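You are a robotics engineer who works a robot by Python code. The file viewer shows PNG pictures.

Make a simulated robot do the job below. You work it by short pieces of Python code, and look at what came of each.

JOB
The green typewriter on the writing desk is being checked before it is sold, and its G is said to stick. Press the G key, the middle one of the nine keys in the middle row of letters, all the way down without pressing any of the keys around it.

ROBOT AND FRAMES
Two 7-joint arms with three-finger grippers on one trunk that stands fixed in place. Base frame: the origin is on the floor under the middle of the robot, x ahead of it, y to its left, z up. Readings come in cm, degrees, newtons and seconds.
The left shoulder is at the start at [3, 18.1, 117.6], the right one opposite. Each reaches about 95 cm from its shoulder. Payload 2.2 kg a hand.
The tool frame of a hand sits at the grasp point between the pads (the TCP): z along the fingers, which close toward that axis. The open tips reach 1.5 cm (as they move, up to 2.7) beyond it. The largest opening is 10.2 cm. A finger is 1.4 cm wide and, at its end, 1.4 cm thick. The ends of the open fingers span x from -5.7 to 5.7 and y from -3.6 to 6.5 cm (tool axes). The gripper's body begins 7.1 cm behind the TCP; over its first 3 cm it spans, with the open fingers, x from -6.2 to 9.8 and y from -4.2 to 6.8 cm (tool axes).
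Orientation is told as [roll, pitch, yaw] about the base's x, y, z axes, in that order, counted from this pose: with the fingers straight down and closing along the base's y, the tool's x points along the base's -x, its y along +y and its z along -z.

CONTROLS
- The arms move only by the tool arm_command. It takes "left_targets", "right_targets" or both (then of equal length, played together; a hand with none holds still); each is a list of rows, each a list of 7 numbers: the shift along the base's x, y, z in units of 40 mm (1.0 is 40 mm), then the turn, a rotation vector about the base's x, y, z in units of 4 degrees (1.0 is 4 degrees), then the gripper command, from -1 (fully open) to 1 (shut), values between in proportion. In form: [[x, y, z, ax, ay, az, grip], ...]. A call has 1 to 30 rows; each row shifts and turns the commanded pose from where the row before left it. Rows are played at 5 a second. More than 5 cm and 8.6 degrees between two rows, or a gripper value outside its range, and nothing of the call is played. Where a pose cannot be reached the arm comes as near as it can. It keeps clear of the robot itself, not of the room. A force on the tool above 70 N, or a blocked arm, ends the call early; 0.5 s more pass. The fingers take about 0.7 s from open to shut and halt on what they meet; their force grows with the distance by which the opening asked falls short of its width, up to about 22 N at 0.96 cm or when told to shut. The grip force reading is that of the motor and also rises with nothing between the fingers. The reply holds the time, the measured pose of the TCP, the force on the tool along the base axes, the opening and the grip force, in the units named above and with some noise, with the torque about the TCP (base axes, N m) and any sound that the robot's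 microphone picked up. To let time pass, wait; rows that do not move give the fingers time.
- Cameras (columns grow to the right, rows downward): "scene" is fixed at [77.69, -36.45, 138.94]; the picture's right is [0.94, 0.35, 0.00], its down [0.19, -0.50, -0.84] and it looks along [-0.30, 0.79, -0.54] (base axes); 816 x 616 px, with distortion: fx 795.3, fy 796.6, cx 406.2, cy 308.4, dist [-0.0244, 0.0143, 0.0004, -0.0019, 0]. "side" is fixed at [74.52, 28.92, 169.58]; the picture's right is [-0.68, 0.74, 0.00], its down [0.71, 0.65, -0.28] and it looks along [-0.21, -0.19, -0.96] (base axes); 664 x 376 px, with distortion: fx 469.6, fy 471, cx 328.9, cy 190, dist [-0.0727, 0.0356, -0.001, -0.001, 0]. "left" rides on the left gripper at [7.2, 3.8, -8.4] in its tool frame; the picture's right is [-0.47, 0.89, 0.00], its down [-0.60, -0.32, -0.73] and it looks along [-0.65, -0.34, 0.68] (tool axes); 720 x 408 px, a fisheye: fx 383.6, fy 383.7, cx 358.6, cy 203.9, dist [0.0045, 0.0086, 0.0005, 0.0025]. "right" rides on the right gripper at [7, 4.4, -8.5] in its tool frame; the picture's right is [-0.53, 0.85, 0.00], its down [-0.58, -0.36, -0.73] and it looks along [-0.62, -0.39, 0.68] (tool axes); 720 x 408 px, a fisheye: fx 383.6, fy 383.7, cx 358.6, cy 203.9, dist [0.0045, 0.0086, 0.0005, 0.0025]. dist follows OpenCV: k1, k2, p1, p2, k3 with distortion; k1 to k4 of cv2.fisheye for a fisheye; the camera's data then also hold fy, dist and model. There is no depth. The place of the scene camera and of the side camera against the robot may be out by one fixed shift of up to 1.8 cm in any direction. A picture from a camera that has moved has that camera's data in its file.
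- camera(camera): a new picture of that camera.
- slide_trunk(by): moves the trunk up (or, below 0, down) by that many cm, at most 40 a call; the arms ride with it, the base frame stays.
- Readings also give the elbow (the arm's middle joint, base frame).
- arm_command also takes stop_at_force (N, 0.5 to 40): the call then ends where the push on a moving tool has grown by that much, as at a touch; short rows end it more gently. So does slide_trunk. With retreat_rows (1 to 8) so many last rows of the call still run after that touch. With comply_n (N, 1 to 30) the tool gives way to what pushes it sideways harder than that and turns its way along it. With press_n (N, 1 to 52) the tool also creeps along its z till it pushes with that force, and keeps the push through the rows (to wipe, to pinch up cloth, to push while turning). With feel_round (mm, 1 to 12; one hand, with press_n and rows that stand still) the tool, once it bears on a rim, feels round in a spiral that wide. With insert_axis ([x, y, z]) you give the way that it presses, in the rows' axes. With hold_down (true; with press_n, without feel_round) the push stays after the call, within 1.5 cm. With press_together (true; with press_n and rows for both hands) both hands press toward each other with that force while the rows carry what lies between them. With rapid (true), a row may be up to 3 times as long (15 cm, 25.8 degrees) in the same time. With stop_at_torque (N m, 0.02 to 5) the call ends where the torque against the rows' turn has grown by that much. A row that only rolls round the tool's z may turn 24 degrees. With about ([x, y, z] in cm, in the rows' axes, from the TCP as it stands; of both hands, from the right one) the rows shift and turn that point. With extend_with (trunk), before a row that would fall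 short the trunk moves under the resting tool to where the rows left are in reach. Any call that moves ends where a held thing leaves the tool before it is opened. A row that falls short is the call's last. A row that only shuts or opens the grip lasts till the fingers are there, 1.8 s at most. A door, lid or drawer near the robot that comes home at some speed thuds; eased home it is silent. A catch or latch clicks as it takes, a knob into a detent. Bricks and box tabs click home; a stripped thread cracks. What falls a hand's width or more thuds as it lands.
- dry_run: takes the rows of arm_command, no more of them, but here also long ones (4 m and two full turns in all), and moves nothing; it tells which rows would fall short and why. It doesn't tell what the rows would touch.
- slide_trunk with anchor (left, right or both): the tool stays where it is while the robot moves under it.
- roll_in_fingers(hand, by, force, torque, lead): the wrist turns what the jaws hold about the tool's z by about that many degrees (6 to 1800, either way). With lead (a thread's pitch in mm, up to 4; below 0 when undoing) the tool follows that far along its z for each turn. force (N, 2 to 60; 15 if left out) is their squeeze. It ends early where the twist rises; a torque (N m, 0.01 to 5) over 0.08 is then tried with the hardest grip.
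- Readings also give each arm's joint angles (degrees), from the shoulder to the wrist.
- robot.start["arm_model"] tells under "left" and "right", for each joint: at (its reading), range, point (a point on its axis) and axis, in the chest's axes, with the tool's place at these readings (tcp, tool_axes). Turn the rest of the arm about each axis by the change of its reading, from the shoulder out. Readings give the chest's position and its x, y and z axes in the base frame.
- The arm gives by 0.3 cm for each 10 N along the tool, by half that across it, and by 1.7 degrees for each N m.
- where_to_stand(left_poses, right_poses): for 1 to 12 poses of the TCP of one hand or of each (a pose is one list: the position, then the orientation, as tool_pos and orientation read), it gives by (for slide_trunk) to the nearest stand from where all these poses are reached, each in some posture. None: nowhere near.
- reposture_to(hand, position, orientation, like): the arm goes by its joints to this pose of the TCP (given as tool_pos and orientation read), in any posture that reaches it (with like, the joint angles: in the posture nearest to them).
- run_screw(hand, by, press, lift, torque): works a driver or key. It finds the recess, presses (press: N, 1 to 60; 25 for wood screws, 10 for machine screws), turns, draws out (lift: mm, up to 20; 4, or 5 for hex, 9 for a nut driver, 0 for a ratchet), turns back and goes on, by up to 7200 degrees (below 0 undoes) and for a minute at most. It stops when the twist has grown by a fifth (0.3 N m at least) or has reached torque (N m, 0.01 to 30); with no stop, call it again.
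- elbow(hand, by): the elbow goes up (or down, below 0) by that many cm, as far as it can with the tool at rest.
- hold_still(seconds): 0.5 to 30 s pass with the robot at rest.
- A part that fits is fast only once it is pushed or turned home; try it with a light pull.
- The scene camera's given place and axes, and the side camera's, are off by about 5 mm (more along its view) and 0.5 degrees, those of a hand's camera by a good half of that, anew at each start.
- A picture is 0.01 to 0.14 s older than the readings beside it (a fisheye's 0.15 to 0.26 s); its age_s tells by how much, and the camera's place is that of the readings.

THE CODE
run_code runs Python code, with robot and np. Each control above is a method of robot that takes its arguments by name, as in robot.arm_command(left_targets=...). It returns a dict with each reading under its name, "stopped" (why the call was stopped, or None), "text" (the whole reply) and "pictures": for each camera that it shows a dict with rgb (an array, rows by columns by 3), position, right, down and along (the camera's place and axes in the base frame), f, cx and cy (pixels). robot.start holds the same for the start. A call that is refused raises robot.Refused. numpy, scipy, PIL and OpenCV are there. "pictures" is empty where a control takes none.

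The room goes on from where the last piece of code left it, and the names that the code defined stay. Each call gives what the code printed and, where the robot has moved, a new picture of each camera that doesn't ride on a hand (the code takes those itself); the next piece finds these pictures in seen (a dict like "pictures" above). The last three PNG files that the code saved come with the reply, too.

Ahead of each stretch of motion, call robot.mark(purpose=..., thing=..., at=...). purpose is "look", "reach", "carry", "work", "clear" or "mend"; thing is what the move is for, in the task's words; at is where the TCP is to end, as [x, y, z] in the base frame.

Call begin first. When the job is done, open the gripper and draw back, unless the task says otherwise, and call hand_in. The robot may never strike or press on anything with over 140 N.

Request:
begin()

```text
The code runs in /workdir/runs/start0.
time_s: 0.0
left_tool_pos: [49.95, 48.28, 108.71]
left_orientation: [-0.1, 0.1, 0.0]
left_wrist_force: [-0.9, -0.7, 0.6]
left_wrist_torque: [0.01, 0.02, -0.02]
left_grip_width: 10.0
left_gripper_force: 0.1
left_joint angles: [26.7, 21.5, 4.4, 85.3, -20.5, 61.0, -17.9]
left_elbow: [19.43, 37.23, 145.39]
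right_tool_pos: [49.33, -3.27, 105.45]
right_orientation: [0.0, 0.1, 0.0]
right_wrist_force: [-0.3, -0.5, -0.3]
right_wrist_torque: [-0.01, 0.01, -0.02]
right_grip_width: 9.95
right_gripper_force: 0.2
right_joint angles: [-20.9, 19.8, 26.9, 89.5, -23.5, 53.5, 36.6]
right_elbow: [24.05, -20.11, 146.52]
trunk travel left (down, up): [-26.1, 27.9]
chest position: [0.33, 0.21, 117.6]
chest axes: [[1.0, -0.0002, -0.003], [0.0002, 1.0, -0.0014], [0.003, 0.0014, 1.0]]
at 0 s; pictures: scene, side
```

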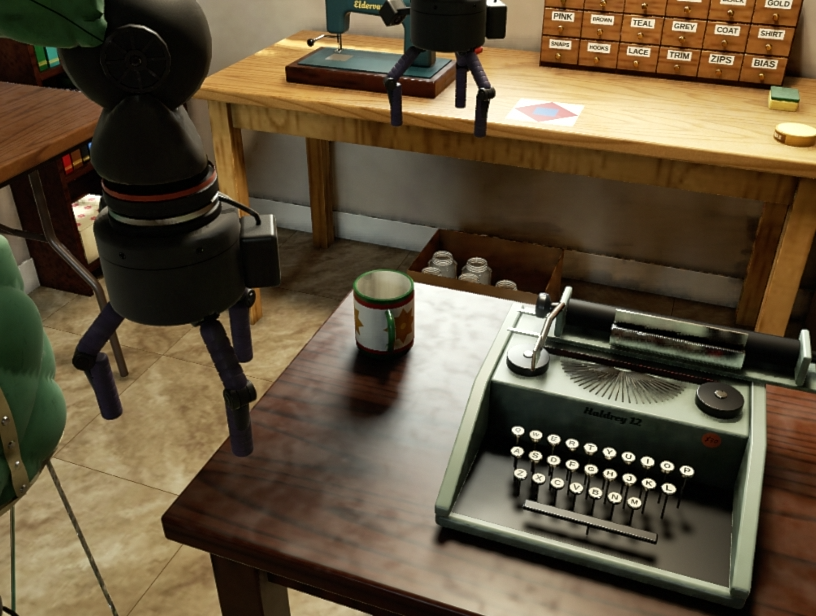

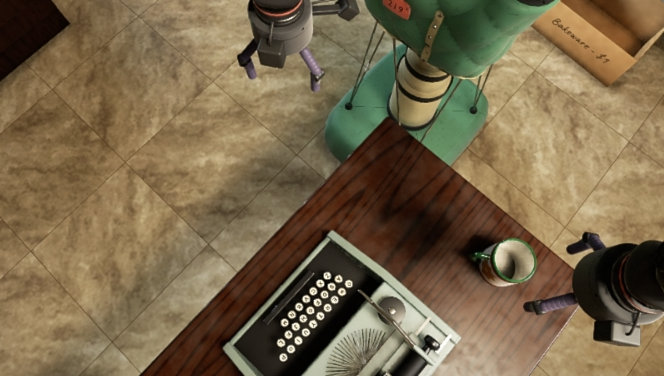

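```python
from PIL import Image
import cv2
print(robot.start.keys())
P={}
for c in ['scene','side','left','right']:
    r=robot.camera(camera=c)
    P[c]=r['pictures'][c]
    print(c,{k:v for k,v in P[c].items() if k!='rgb'})
def crop(p,box,s,name):
    im=Image.fromarray(p['rgb'] if isinstance(p,dict) else p).crop(box)
    im=im.resize((im.width*s,im.height*s),Image.BICUBIC); im.save(name)
crop(P['scene'],(490,400,720,560),5,'a.png')
crop(P['side'],(255,255,375,375),8,'b.png')
Image.fromarray(np.vstack([P['left']['rgb'],P['right']['rgb']])).save('c.png')
print(robot.start['arm_model'])
```

```text
dict_keys(['stopped', 'text', 'time_s', 'left_tool_pos', 'left_orientation', 'left_wrist_force', 'left_wrist_torque', 'left_grip_width', 'left_gripper_force', 'left_joint angles', 'left_elbow', 'right_tool_pos', 'right_orientation', 'right_wrist_force', 'right_wrist_torque', 'right_grip_width', 'right_gripper_force', 'right_joint angles', 'right_elbow', 'trunk travel left (down, up)', 'chest position', 'chest axes', 'pictures', 'arm_model'])
scene {'position': array([ 77.69, -36.45, 138.94]), 'right': array([0.9365, 0.3507, 0.    ]), 'down': array([ 0.1884, -0.5033, -0.8433]), 'along': array([-0.2957,  0.7898, -0.5374]), 'f': 795.3, 'cx': 406.2, 'cy': 308.4, 'fy': 796.6, 'dist': array([-0.0244,  0.0143,  0.0004, -0.0019,  0.    ]), 'model': 'radial', 'age_s': 0.062}
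side {'position': array([ 74.52,  28.92, 169.58]), 'right': array([-0.6755,  0.7374,  0.    ]), 'down': array([ 0.7071,  0.6477, -0.2838]), 'along': array([-0.2093, -0.1917, -0.9589]), 'f': 469.6, 'cx': 328.9, 'cy': 190.0, 'fy': 471.0, 'dist': array([-0.0727,  0.0356, -0.001 , -0.001 ,  0.    ]), 'model': 'radial', 'age_s': 0.091}
left {'position': array([ 42.68,  51.99, 116.98]), 'right': array([ 0.4647,  0.8855, -0.0011]), 'down': array([ 0.6054, -0.3168,  0.7301]), 'along': array([ 0.6462, -0.34  , -0.6832]), 'f': 383.6, 'cx': 358.6, 'cy': 203.9, 'fy': 383.7, 'dist': array([0.0045, 0.0086, 0.0005, 0.0025]), 'model': 'fisheye', 'age_s': 0.172}
right {'position': array([ 42.42,   1.06, 114.06]), 'right': array([ 0.5341,  0.8454, -0.002 ]), 'down': array([ 0.5775, -0.3631,  0.7312]), 'along': array([ 0.6174, -0.3917, -0.6822]), 'f': 383.6, 'cx': 358.6, 'cy': 203.9, 'fy': 383.7, 'dist': array([0.0045, 0.0086, 0.0005, 0.0025]), 'model': 'fisheye', 'age_s': 0.208}
{'left': {'at': [26.69, 21.47, 4.44, 85.31, -20.47, 60.95, -17.92], 'range': [[-129.0, 129.0], [-84.0, 118.0], [-26.0, 95.0], [2.0, 147.0], [-164.0, 164.0], [-115.0, 115.0], [-172.0, 172.0]], 'point': [[2.69, 12.24, -15.58], [2.65, 17.96, 0.17], [8.72, 26.81, 15.51], [19.05, 36.89, 28.02], [29.49, 41.66, 25.83], [49.1, 48.01, 14.53], [49.13, 48.02, 7.53]], 'axis': [[-0.0028, 0.3416, 0.9399], [-0.4483, 0.8397, -0.3066], [-0.4483, 0.8397, -0.3066], [-0.4483, 0.8397, -0.3066], [-0.8343, -0.2699, 0.4808], [-0.3078, 0.9515, 0.0001], [-0.0051, -0.0017, 1.0]], 'slides': [False, False, False, False, False, False, False], 'tcp': [49.22, 48.05, -8.32], 'tool_axes': [[-1.0, -0.0001, -0.0051], [-0.0001, 1.0, 0.0017], [0.0051, 0.0017, -1.0]]}, 'right': {'at': [-20.9, 19.82, 26.92, 89.45, -23.5, 53.51, 36.57], 'range': [[-129.0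, 129.0], [-84.0, 118.0], [-26.0, 95.0], [2.0, 147.0], [-164.0, 164.0], [-115.0, 115.0], [-172.0, 172.0]], 'point': [[2.69, -12.52, -15.61], [2.65, -18.29, 0.12], [8.52, -22.22, 17.45], [23.66, -20.25, 28.93], [33.39, -14.92, 25.22], [48.63, -3.64, 11.34], [48.66, -3.62, 4.34]], 'axis': [[0.0028, 0.3442, -0.9389], [-0.3577, 0.8771, 0.3205], [-0.3577, 0.8771, 0.3205], [-0.3577, 0.8771, 0.3205], [0.6485, 0.4802, -0.5906], [-0.596, 0.803, -0.0014], [0.0049, 0.0019, -1.0]], 'slides': [False, False, False, False, False, False, False], 'tcp': [48.74, -3.59, -11.51], 'tool_axes': [[-1.0, -0.0001, -0.0049], [-0.0002, 1.0, 0.0019], [0.0049, 0.0019, -1.0]]}}
at 0 s; pictures: a.png, b.png, c.png
```

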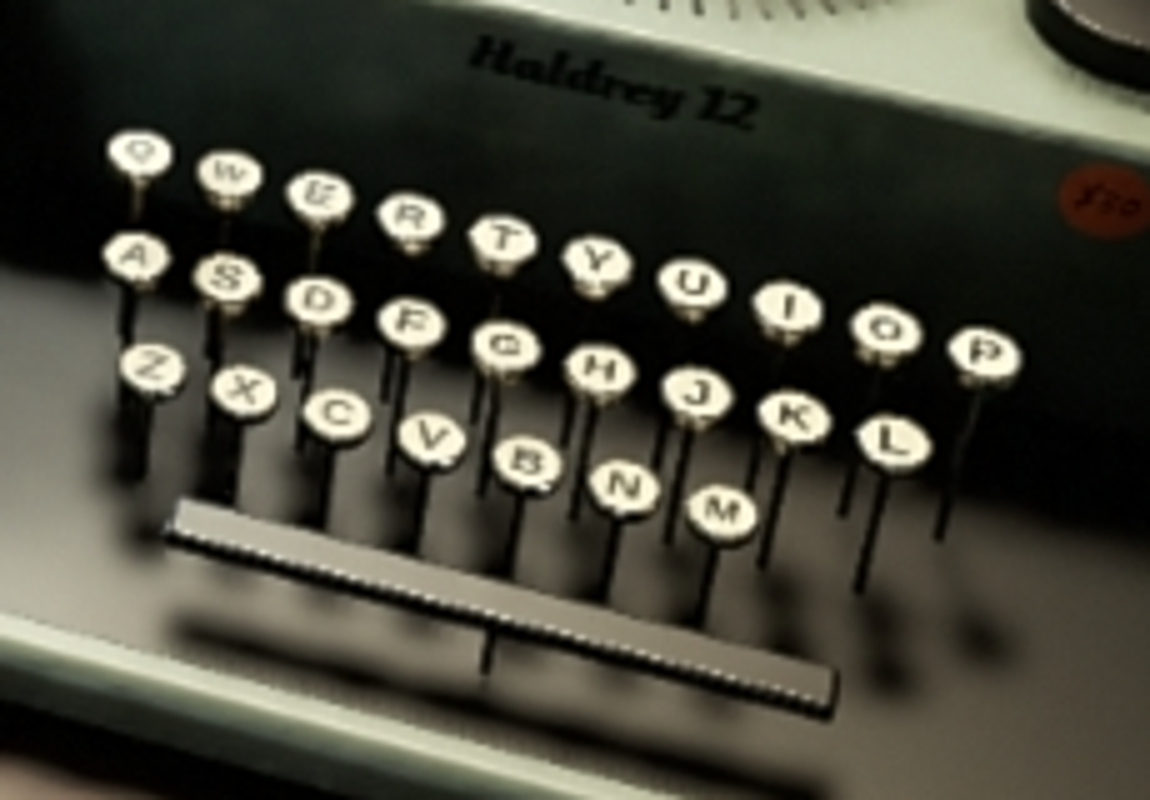

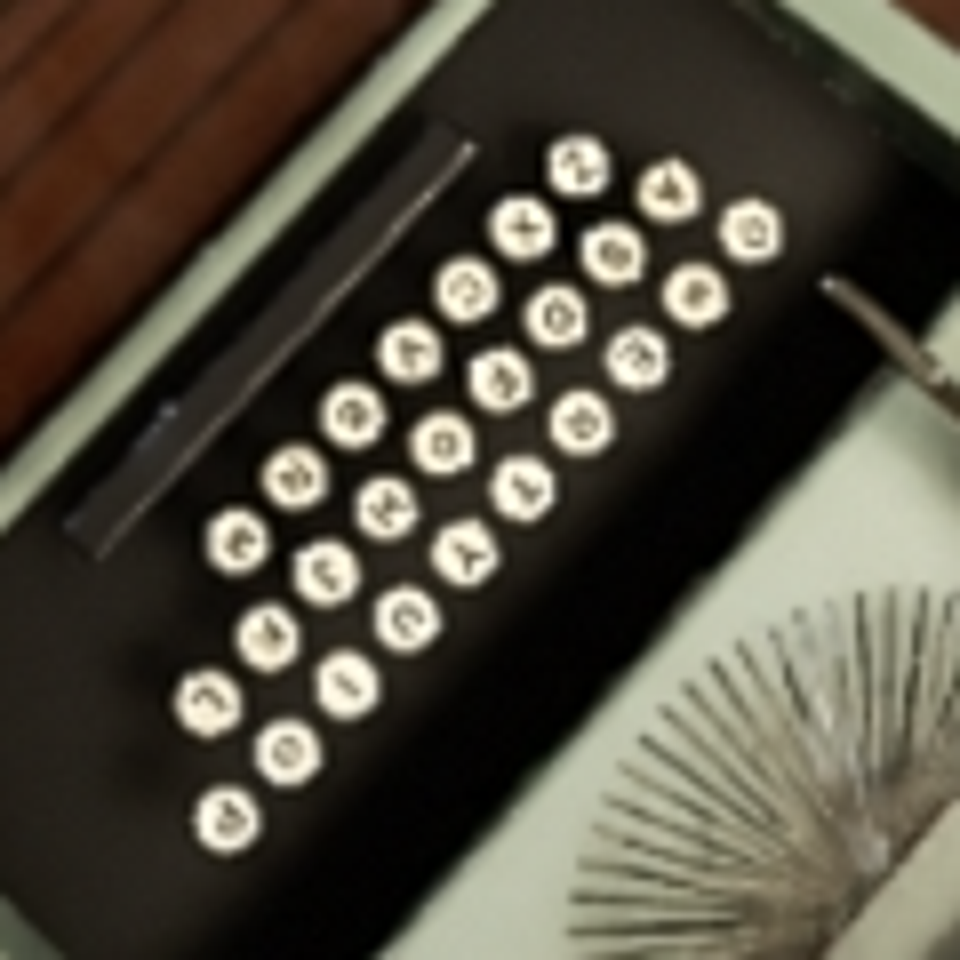

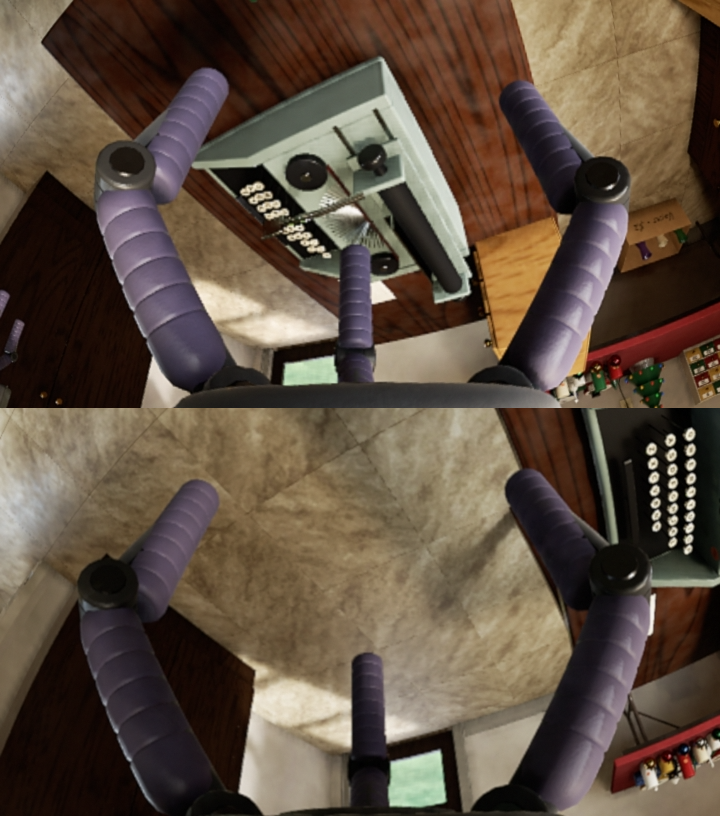

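```python
def Kmat(p): return np.array([[p['f'],0,p['cx']],[0,p['fy'],p['cy']],[0,0,1.]])
def Rc(p):
    R=np.array([p['right'],p['down'],p['along']],float)
    u,s,v=np.linalg.svd(R); return u@v
def ray(p,uv):
    uv=np.array(uv,float).reshape(-1,1,2)
    if p['model']=='fisheye': n=cv2.fisheye.undistortPoints(uv,Kmat(p),np.array(p['dist'],float))
    else: n=cv2.undistortPoints(uv,Kmat(p),np.array(p['dist'],float))
    n=n.reshape(-1,2); d=np.c_[n,np.ones(len(n))]@Rc(p)
    return d/np.linalg.norm(d,axis=1)[:,None]
def proj(p,X):
    X=np.array(X,float).reshape(-1,3); Xc=(X-p['position'])@Rc(p).T
    if p['model']=='fisheye': uv,_=cv2.fisheye.projectPoints(Xc.reshape(-1,1,3),np.zeros(3),np.zeros(3),Kmat(p),np.array(p['dist'],float))
    else: uv,_=cv2.projectPoints(Xc,np.zeros(3),np.zeros(3),Kmat(p),np.array(p['dist'],float))
    return uv.reshape(-1,2)
def tri(obs):
    A=np.zeros((3,3));b=np.zeros(3);L=[]
    for p,uv in obs:
        d=ray(p,uv)[0];M=np.eye(3)-np.outer(d,d);A+=M;b+=M@p['position'];L.append((M,p['position']))
    X=np.linalg.solve(A,b); return X,[np.linalg.norm(M@(X-o)) for M,o in L]
rows=['QWERTYUIOP','ASDFGHJKL','ZXCVBNM']
sc=dict(zip(''.join(rows),[(140,152),(230,173),(320,194),(411,217),(504,239),(597,261),(692,283),(788,306),(886,329),(985,352),(136,255),(228,277),(319,299),(412,322),(506,345),(600,369),(697,392),(794,416),(893,441),(152,366),(244,389),(337,413),(431,437),(526,461),(623,486),(721,511)]))
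sd=dict(zip(''.join(rows),[(751,231),(695,295),(638,358),(581,422),(523,488),(465,553),(407,619),(347,685),(288,751),(227,819),(668,190),(612,253),(556,316),(500,379),(442,443),(386,508),(327,573),(268,637),(208,703),(578,166),(522,227),(466,289),(409,351),(352,414),(295,477),(238,541)]))
sc={k:((np.array(v)+.5)/5-.5+[490,400]) for k,v in sc.items()}
sd={k:((np.array(v)+.5)/8-.5+[255,255]) for k,v in sd.items()}
KX={}
for k in sc:
    X,e=tri([(P['scene'],sc[k]),(P['side'],sd[k])]);KX[k]=X;print(k,X.round(2),np.round(e,2),proj(P['right'],X).round(1),proj(P['left'],X).round(1))
crop(P['right'],(610,0,720,160),7,'a.png')
crop(P['left'],(225,165,345,275),8,'b.png')
crop(P['scene'],(50,180,310,480),4,'c.png')
```

```text
Q [66.46 26.24 84.13] [0.08 0.08] [[701.3  32. ]] [[264.1 192.3]]
W [68.36 26.26 84.12] [0.08 0.08] [[701.7  47.4]] [[273.2 201.6]]
E [70.24 26.25 84.14] [0.08 0.08] [[701.7  62.1]] [[281.7 210.5]]
R [72.12 26.25 84.1 ] [0.07 0.07] [[701.3  75.8]] [[290.1 218.8]]
T [74.02 26.27 84.09] [0.06 0.06] [[701.   89.1]] [[298.2 226.8]]
Y [75.89 26.28 84.09] [0.05 0.05] [[700.4 101.7]] [[305.9 234.5]]
U [77.78 26.3  84.08] [0.04 0.04] [[699.8 113.6]] [[313.4 241.8]]
I [79.67 26.29 84.09] [0.03 0.03] [[698.9 125.1]] [[320.4 248.9]]
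O [81.55 26.29 84.09] [0.04 0.04] [[697.9 135.9]] [[327.2 255.6]]
P [83.45 26.3  84.1 ] [0.02 0.02] [[697.  146.3]] [[333.7 262.1]]
A [66.96 24.2  83.19] [0.08 0.08] [[681.7  38. ]] [[255.4 194.8]]
S [68.87 24.21 83.2 ] [0.08 0.08] [[682.5  53.2]] [[264.4 203.8]]
D [70.74 24.23 83.19] [0.07 0.07] [[683.1  67.4]] [[272.9 212.2]]
F [72.62 24.24 83.17] [0.07 0.07] [[683.3  80.9]] [[281.2 220.2]]
G [74.52 24.24 83.18] [0.06 0.06] [[683.3  93.9]] [[289.1 228.1]]
H [76.39 24.28 83.11] [0.04 0.04] [[683.1 105.7]] [[296.9 235. ]]
J [78.29 24.28 83.14] [0.03 0.03] [[682.8 117.7]] [[304.2 242.3]]
K [80.16 24.26 83.14] [0.02 0.02] [[682.3 128.8]] [[311.1 249.2]]
L [82.06 24.26 83.13] [0.01 0.01] [[681.7 139.4]] [[317.9 255.7]]
Z [67.86 22.24 82.19] [0.07 0.07] [[662.7  46.7]] [[249.9 198.4]]
X [69.75 22.23 82.2 ] [0.06 0.06] [[663.8  61.3]] [[258.4 207. ]]
C [71.63 22.24 82.18] [0.05 0.05] [[664.7  75.1]] [[266.7 215. ]]
V [73.52 22.23 82.19] [0.04 0.04] [[665.2  88.3]] [[274.6 222.8]]
B [75.4  22.24 82.18] [0.03 0.03] [[665.6 100.7]] [[282.3 230.2]]
N [77.28 22.24 82.16] [0.02 0.02] [[665.8 112.5]] [[289.8 237.2]]
M [79.17 22.27 82.14] [0.02 0.02] [[665.9 123.7]] [[297.1 243.9]]
at 0 s; pictures: a.png, b.png, c.png
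```

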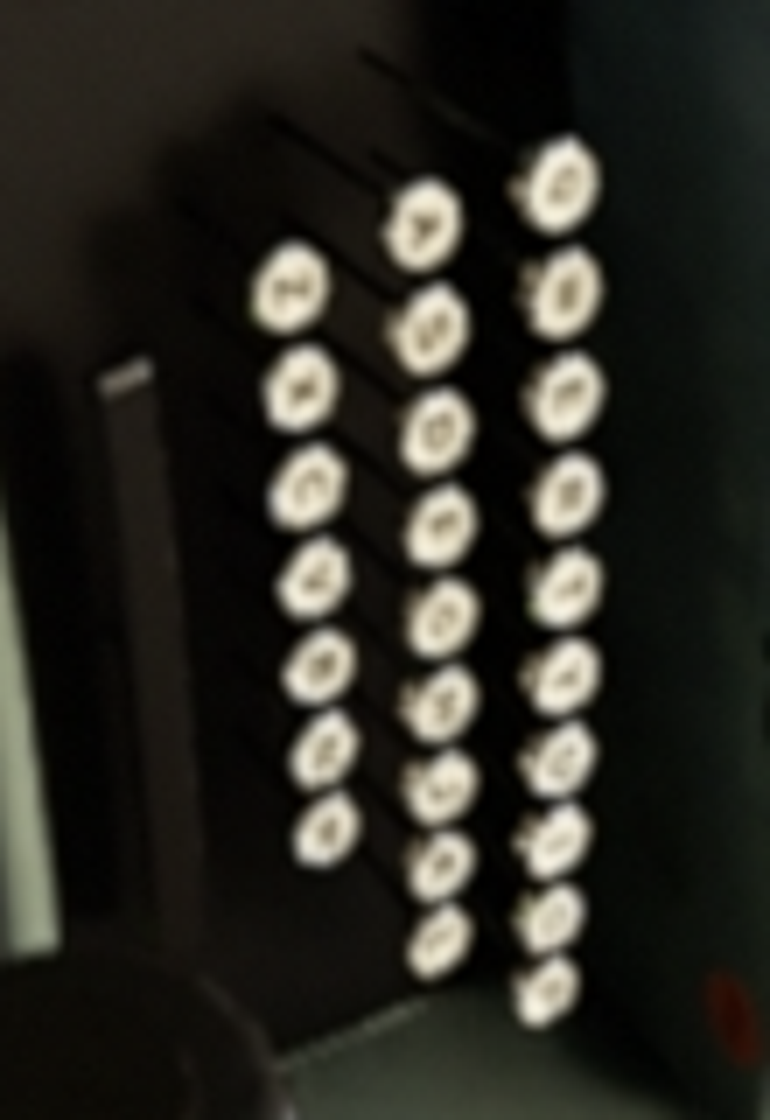

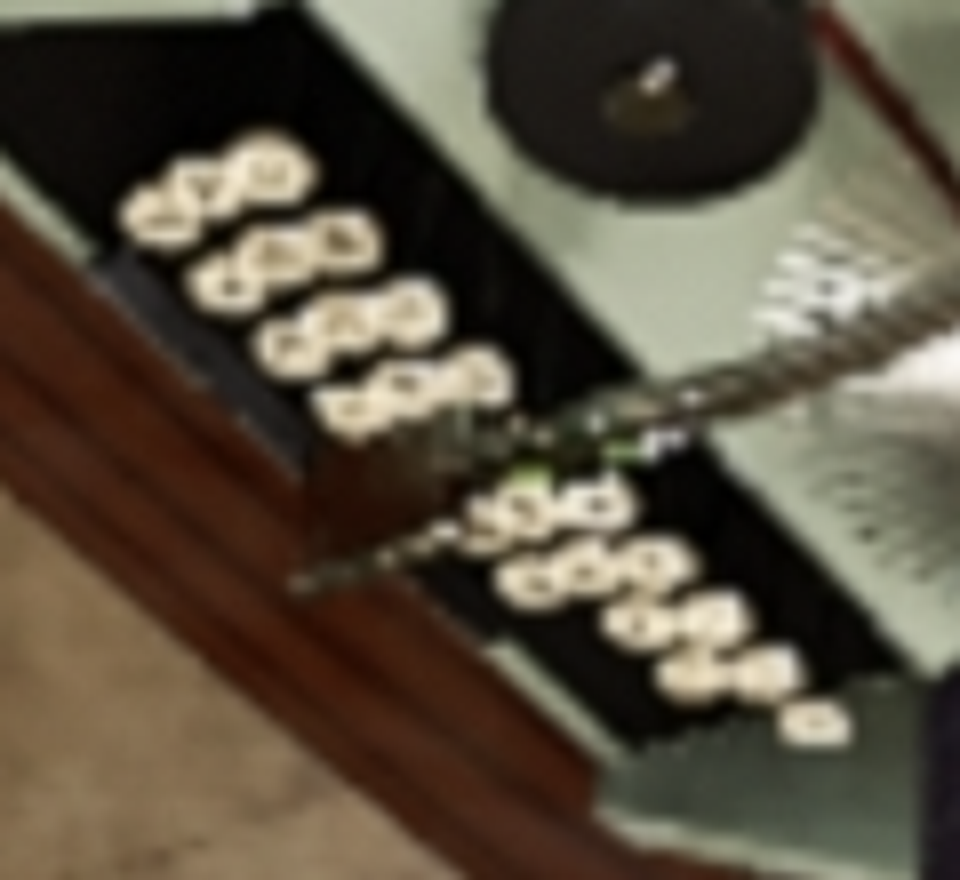

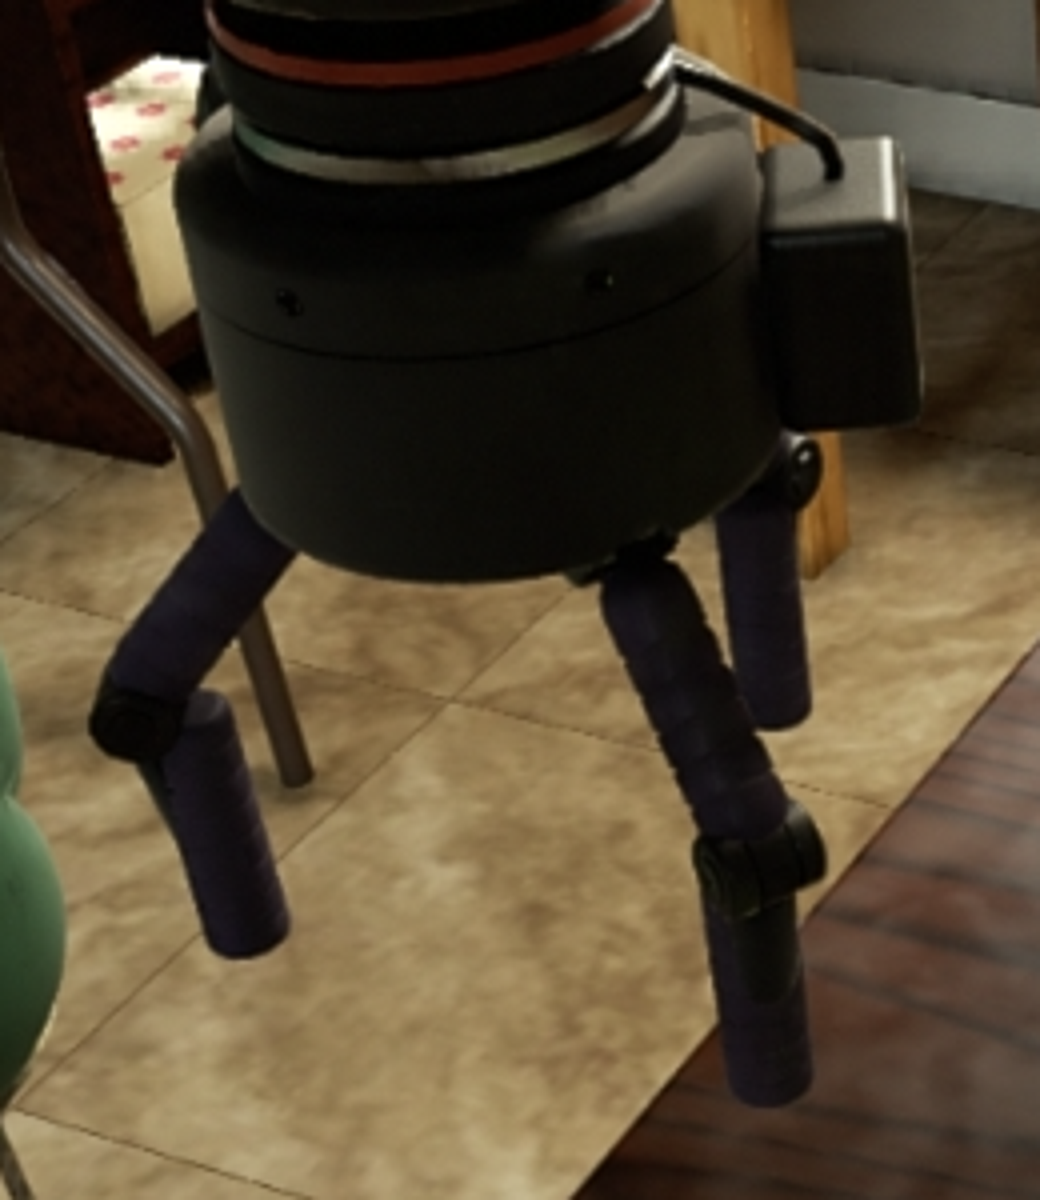

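```python
def avg(c,n=8):
    ps=[robot.camera(camera=c)['pictures'][c] for _ in range(n)]
    p=dict(ps[0]); p['rgb']=np.mean([q['rgb'].astype(float) for q in ps],0).round().astype(np.uint8)
    for k in ['position','right','down','along']: p[k]=np.mean([q[k] for q in ps],0)
    return p
P0={c:avg(c) for c in ['scene','side','left','right']}
def gam(a,g=0.6): return (255*(a/255.)**g).astype(np.uint8)
crop(gam(P0['scene']['rgb']),(420,270,816,616),3,'a.png')
crop(gam(P0['side']['rgb']),(210,215,470,376),5,'b.png')
crop(gam(P0['right']['rgb'],.7),(0,0,720,408),2,'c.png')
for c in ['left','right']: print({k:v for k,v in P0[c].items() if k!='rgb'})
print(robot.camera(camera='right')['text'])
```

```text
{'position': array([ 42.68,  51.99, 116.98]), 'right': array([ 0.4647,  0.8855, -0.0011]), 'down': array([ 0.6054, -0.3168,  0.7301]), 'along': array([ 0.6462, -0.34  , -0.6832]), 'f': 383.6, 'cx': 358.6, 'cy': 203.9, 'fy': 383.7, 'dist': array([0.0045, 0.0086, 0.0005, 0.0025]), 'model': 'fisheye', 'age_s': 0.172}
{'position': array([ 42.42,   1.06, 114.06]), 'right': array([ 0.5341,  0.8454, -0.002 ]), 'down': array([ 0.5775, -0.3631,  0.7312]), 'along': array([ 0.6174, -0.3917, -0.6822]), 'f': 383.6, 'cx': 358.6, 'cy': 203.9, 'fy': 383.7, 'dist': array([0.0045, 0.0086, 0.0005, 0.0025]), 'model': 'fisheye', 'age_s': 0.208}
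taken
at 0 s; pictures: a.png, b.png, c.png
```

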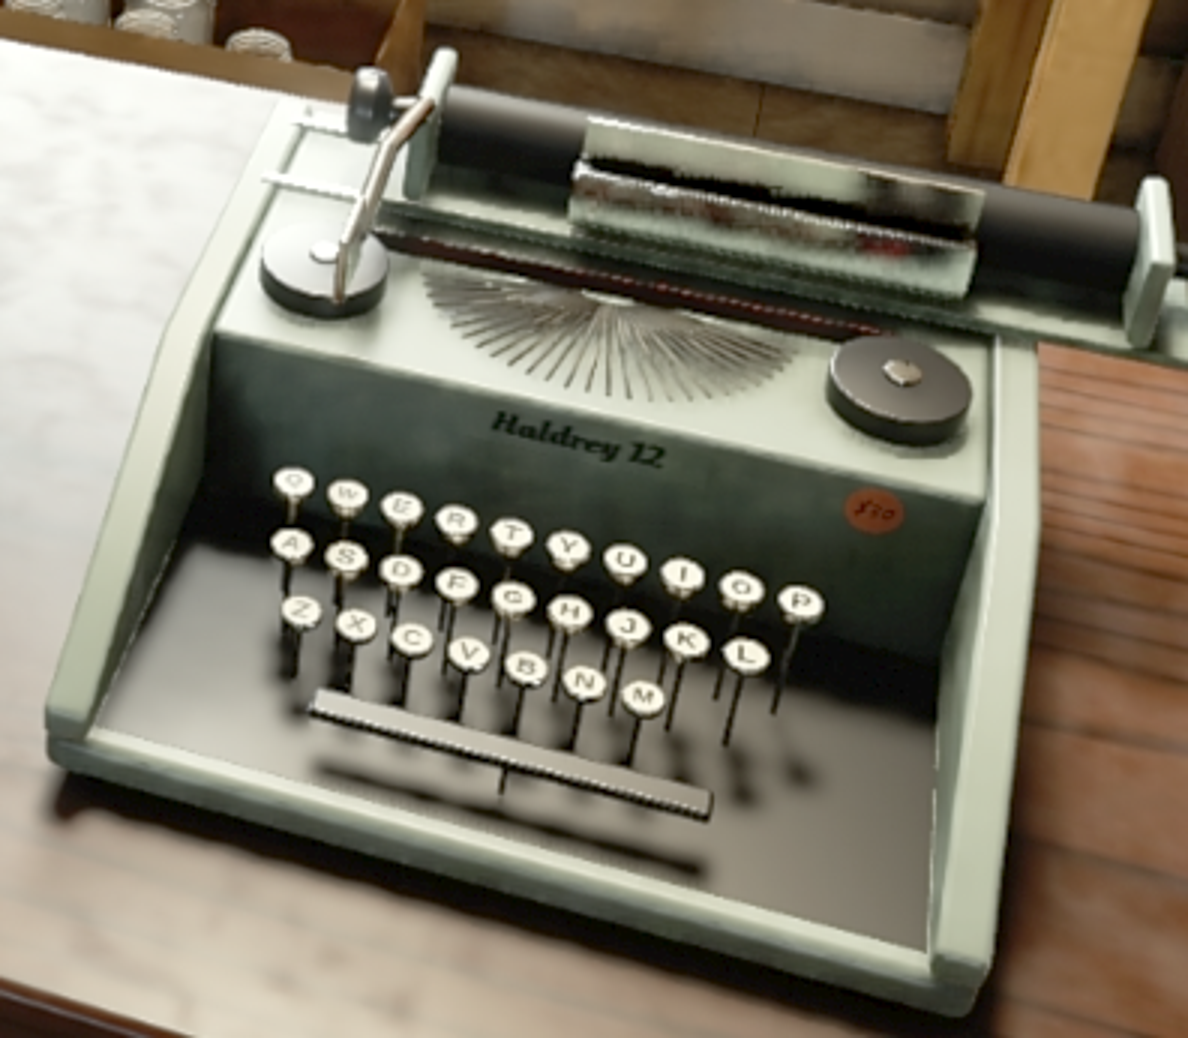

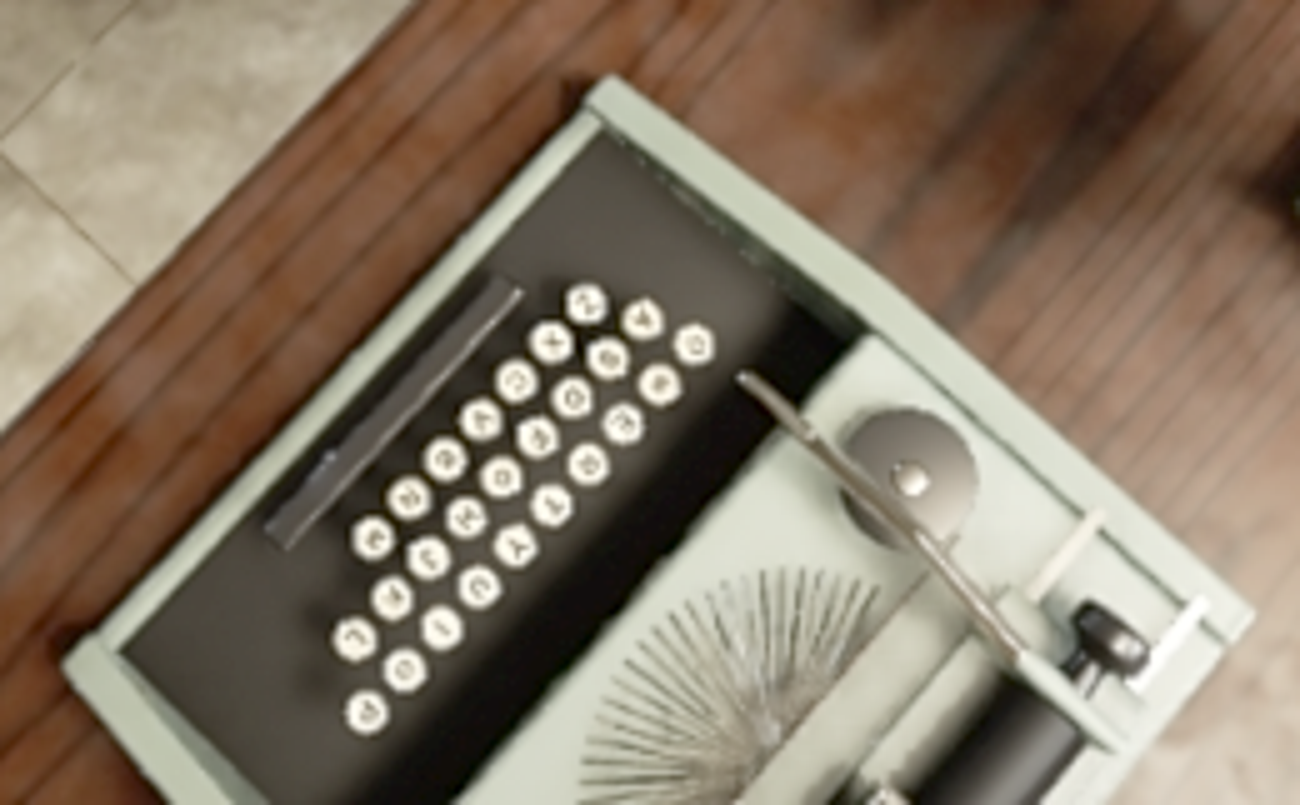

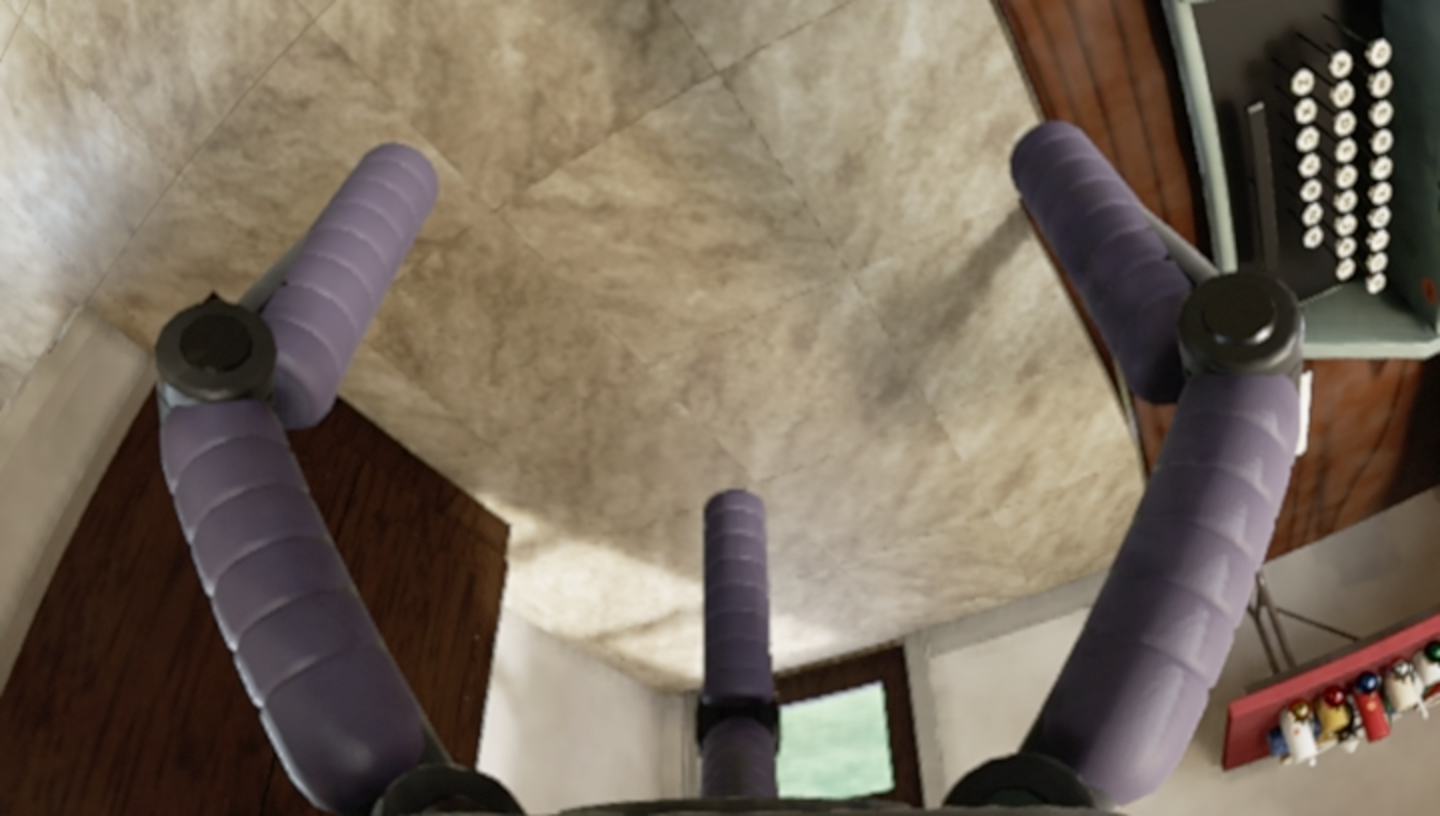

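```python
from scipy.spatial.transform import Rotation as Rot
from scipy.optimize import least_squares
def uc(v,s,o): return (np.array(v,float)+.5)/s-.5+np.array(o)
feat={'space_back_left':((320,690),(522,292)),'space_back_right':((712,793),(289,550)),'space_front_right':((708,815),(263,527)),
'floor_fl':((92,727),(606,127)),'floor_fr':((925,955),(117,652)),'deck_fl':((217,330),(868,335)),'spoolL':((324,250),(910,480)),'cheek_fl':((47,708),(611,74)),'cheek_fr':((985,968),(62,664)),'lever_tip_top':((342,255),(744,376)),'lever_root':((430,100),(1015,655))}
FX={}
for k,(a,b) in feat.items():
    X,e=tri([(P0['scene'],uc(a,3,(420,270))),(P0['side'],uc(b,5,(210,215)))]);FX[k]=X;print(k,X.round(2),(X-KX['G']).round(2),np.round(e,2))
R0=np.diag([-1.,1,-1])
def toolR(o): return Rot.from_euler('xyz',o,degrees=True).as_matrix()@R0
def fingers(rad=5.75,r=.7,zs=(1.5,)):
    out=[]
    for a in (90,210,330):
        c=rad*np.array([np.cos(np.radians(a)),np.sin(np.radians(a))])
        for z in zs:
            t=np.linspace(0,2*np.pi,60); out.append(np.c_[c[0]+r*np.cos(t),c[1]+r*np.sin(t),np.full(60,z)])
    return out
def overlay(p,curves,box,s,name,g=.6,col=(0,255,0)):
    im=Image.fromarray(gam(p['rgb'],g)).crop(box); im=np.array(im.resize((im.width*s,im.height*s),Image.BICUBIC))
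    for c in curves:
        uv=(proj(p,c)-box[:2]+.5)*s-.5
        cv2.polylines(im,[np.round(uv*16).astype(np.int32)],False,col,1,cv2.LINE_AA,4)
    Image.fromarray(im).save(name)
S=robot.start
Tr=np.array(S['right_tool_pos']);Rr=toolR(S['right_orientation'])
cur=[Tr+c@Rr.T for c in fingers(zs=(1.5,-2.5))]
overlay(P0['right'],cur,(0,0,720,408),2,'a.png')
overlay(P0['scene'],cur,(50,260,310,480),5,'b.png')
overlay(P0['side'],cur,(225,0,345,100),10,'c.png')
print(Rr.T@(P0['right']['position']-Tr))
```

```text
space_back_left [69.1  20.09 80.95] [-5.42 -4.15 -2.22] [0.1 0.1]
space_back_right [81.72 20.19 80.83] [ 7.2  -4.05 -2.34] [0.09 0.09]
space_front_right [81.71 18.95 81.14] [ 7.19 -5.29 -2.04] [0.04 0.04]
floor_fl [62.02 17.92 78.75] [-12.5   -6.32  -4.42] [0.07 0.07]
floor_fr [88.73 17.87 78.83] [14.21 -6.36 -4.34] [0.03 0.03]
deck_fl [62.36 30.61 86.42] [-12.16   6.38   3.25] [0.1 0.1]
spoolL [65.23 34.83 87.82] [-9.28 10.59  4.64] [0.05 0.05]
cheek_fl [60.66 16.86 80.24] [-13.86  -7.38  -2.94] [0.16 0.16]
cheek_fr [90.2  16.85 80.11] [15.68 -7.39 -3.07] [0.04 0.04]
lever_tip_top [66.93 28.37 92.4 ] [-7.59  4.14  9.22] [0.09 0.09]
lever_root [67.58 40.62 91.43] [-6.93 16.38  8.26] [0.1 0.1]
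[ 6.92501675  4.33       -8.59792667]
at 0 s; pictures: a.png, b.png, c.png
```

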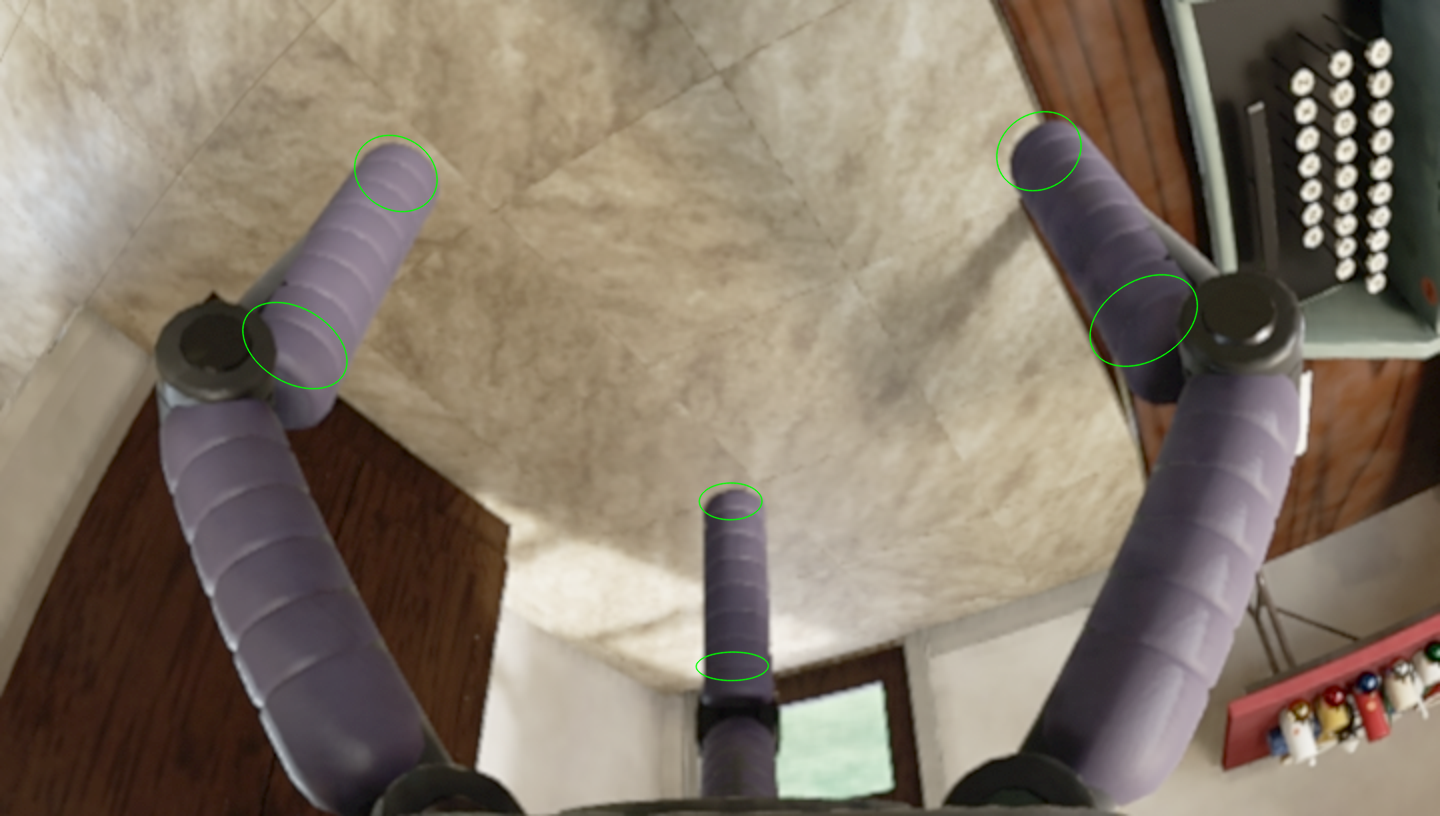

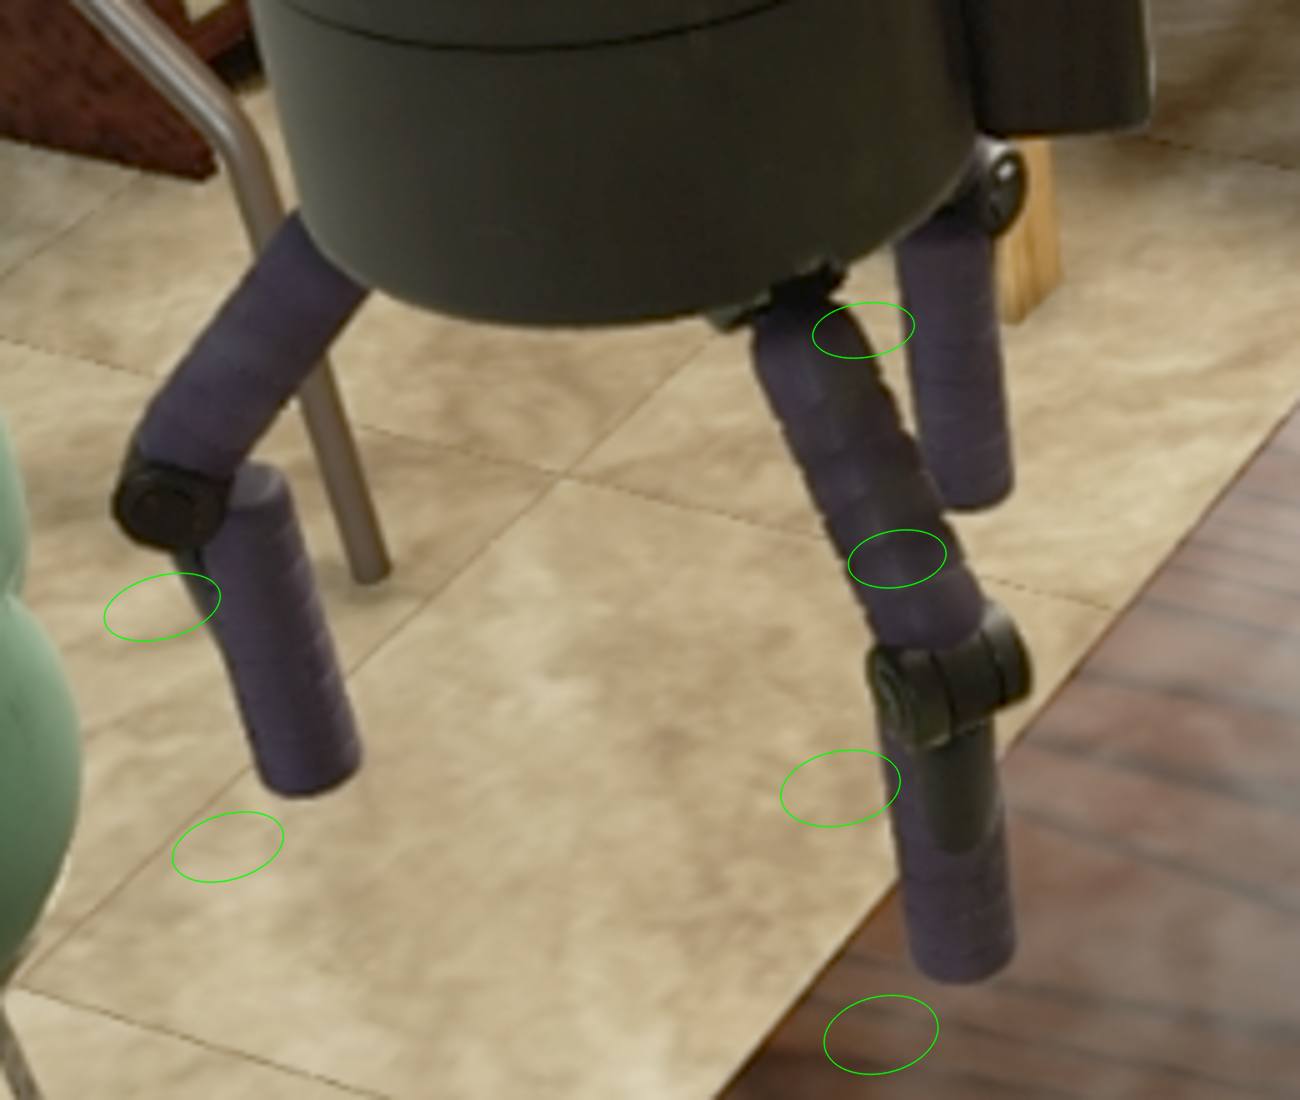

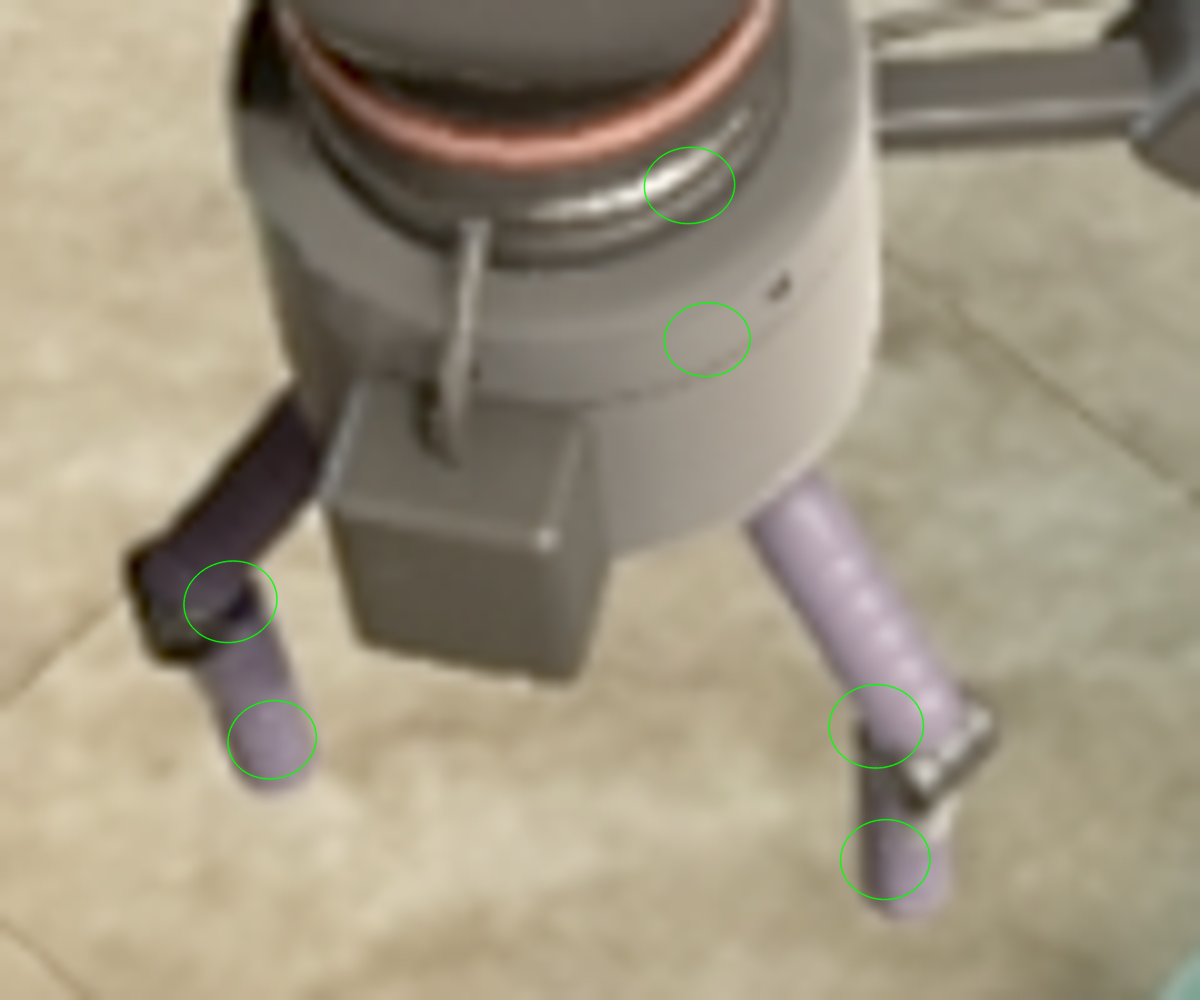

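```python
rt=dict(zip(''.join(rows),[(562,185),(566,292),(568,396),(568,494),(567,587),(565,675),(560,759),(555,840),(552,917),(548,990),(425,225),(432,330),(437,431),(441,526),(443,617),(443,704),(442,786),(441,865),(439,941),(291,287),(301,389),(308,487),(315,578),(320,667),(324,750),(326,829)]))
rt={k:uc(v,7,(610,0)) for k,v in rt.items()}
lf={'Q':(268,170),'W':(338,242),'E':(405,312),'R':(474,378),'P':(815,720),'O':(766,670),'I':(713,618),'Z':(163,215),'X':(228,283),'C':(294,346),'L':(690,675),'K':(640,623)}
lf={k:uc(v,8,(225,165)) for k,v in lf.items()}
def res(x):
    r=[]
    for k in rt: r+=list(proj(P0['right'],KX[k]+x)[0]-rt[k])
    for k in lf: r+=list(proj(P0['left'],KX[k]+x)[0]-lf[k])
    return np.array(r)
s=least_squares(res,np.zeros(3));print(s.x,np.sqrt(np.mean(s.fun**2)))
sh=s.x; G=KX['G']+sh; print('G',G)
Tl=np.array(S['left_tool_pos']);Rl=toolR(S['left_orientation'])
tipT=np.array([0,5.75,1.5])
for yaw in (0,-5,-10):
    R=toolR([0,0,yaw])
    poses=[list(G+[0,0,dz]-R@tipT)+[0,0,yaw] for dz in (8,2,-2.5)]
    print(yaw,np.round(poses,1))
    print('L',robot.where_to_stand(left_poses=poses)['text'])
    print('R',robot.where_to_stand(right_poses=poses)['text'])
tgt=G+[0,0,8]-R0@tipT
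d=tgt-Tl
print(robot.dry_run(left_targets=[list(d/4)+[0,0,0,-1],[0,0,-1.5,0,0,0,-1],[0,0,-1.1,0,0,0,-1]])['text'])
overlay(P0['left'],[Tl+c@Rl.T for c in fingers(zs=(1.5,-2.5))],(0,0,720,408),2,'a.png')
```

```text
[-0.52822253 -0.83177858 -1.06052231] 0.5298160787040352
G [73.98923105 23.40506923 82.11708586]
0 [[74.  17.7 91.6  0.   0.   0. ]
 [74.  17.7 85.6  0.   0.   0. ]
 [74.  17.7 81.1  0.   0.   0. ]]
L by: None
R by: None
-5 [[73.5 17.7 91.6  0.   0.  -5. ]
 [73.5 17.7 85.6  0.   0.  -5. ]
 [73.5 17.7 81.1  0.   0.  -5. ]]
L by: None
R by: None
-10 [[ 73.   17.7  91.6   0.    0.  -10. ]
 [ 73.   17.7  85.6   0.    0.  -10. ]
 [ 73.   17.7  81.1   0.    0.  -10. ]]
L by: None
R by: None
every row is in reach
at 0 s; pictures: scene, side, a.png
```

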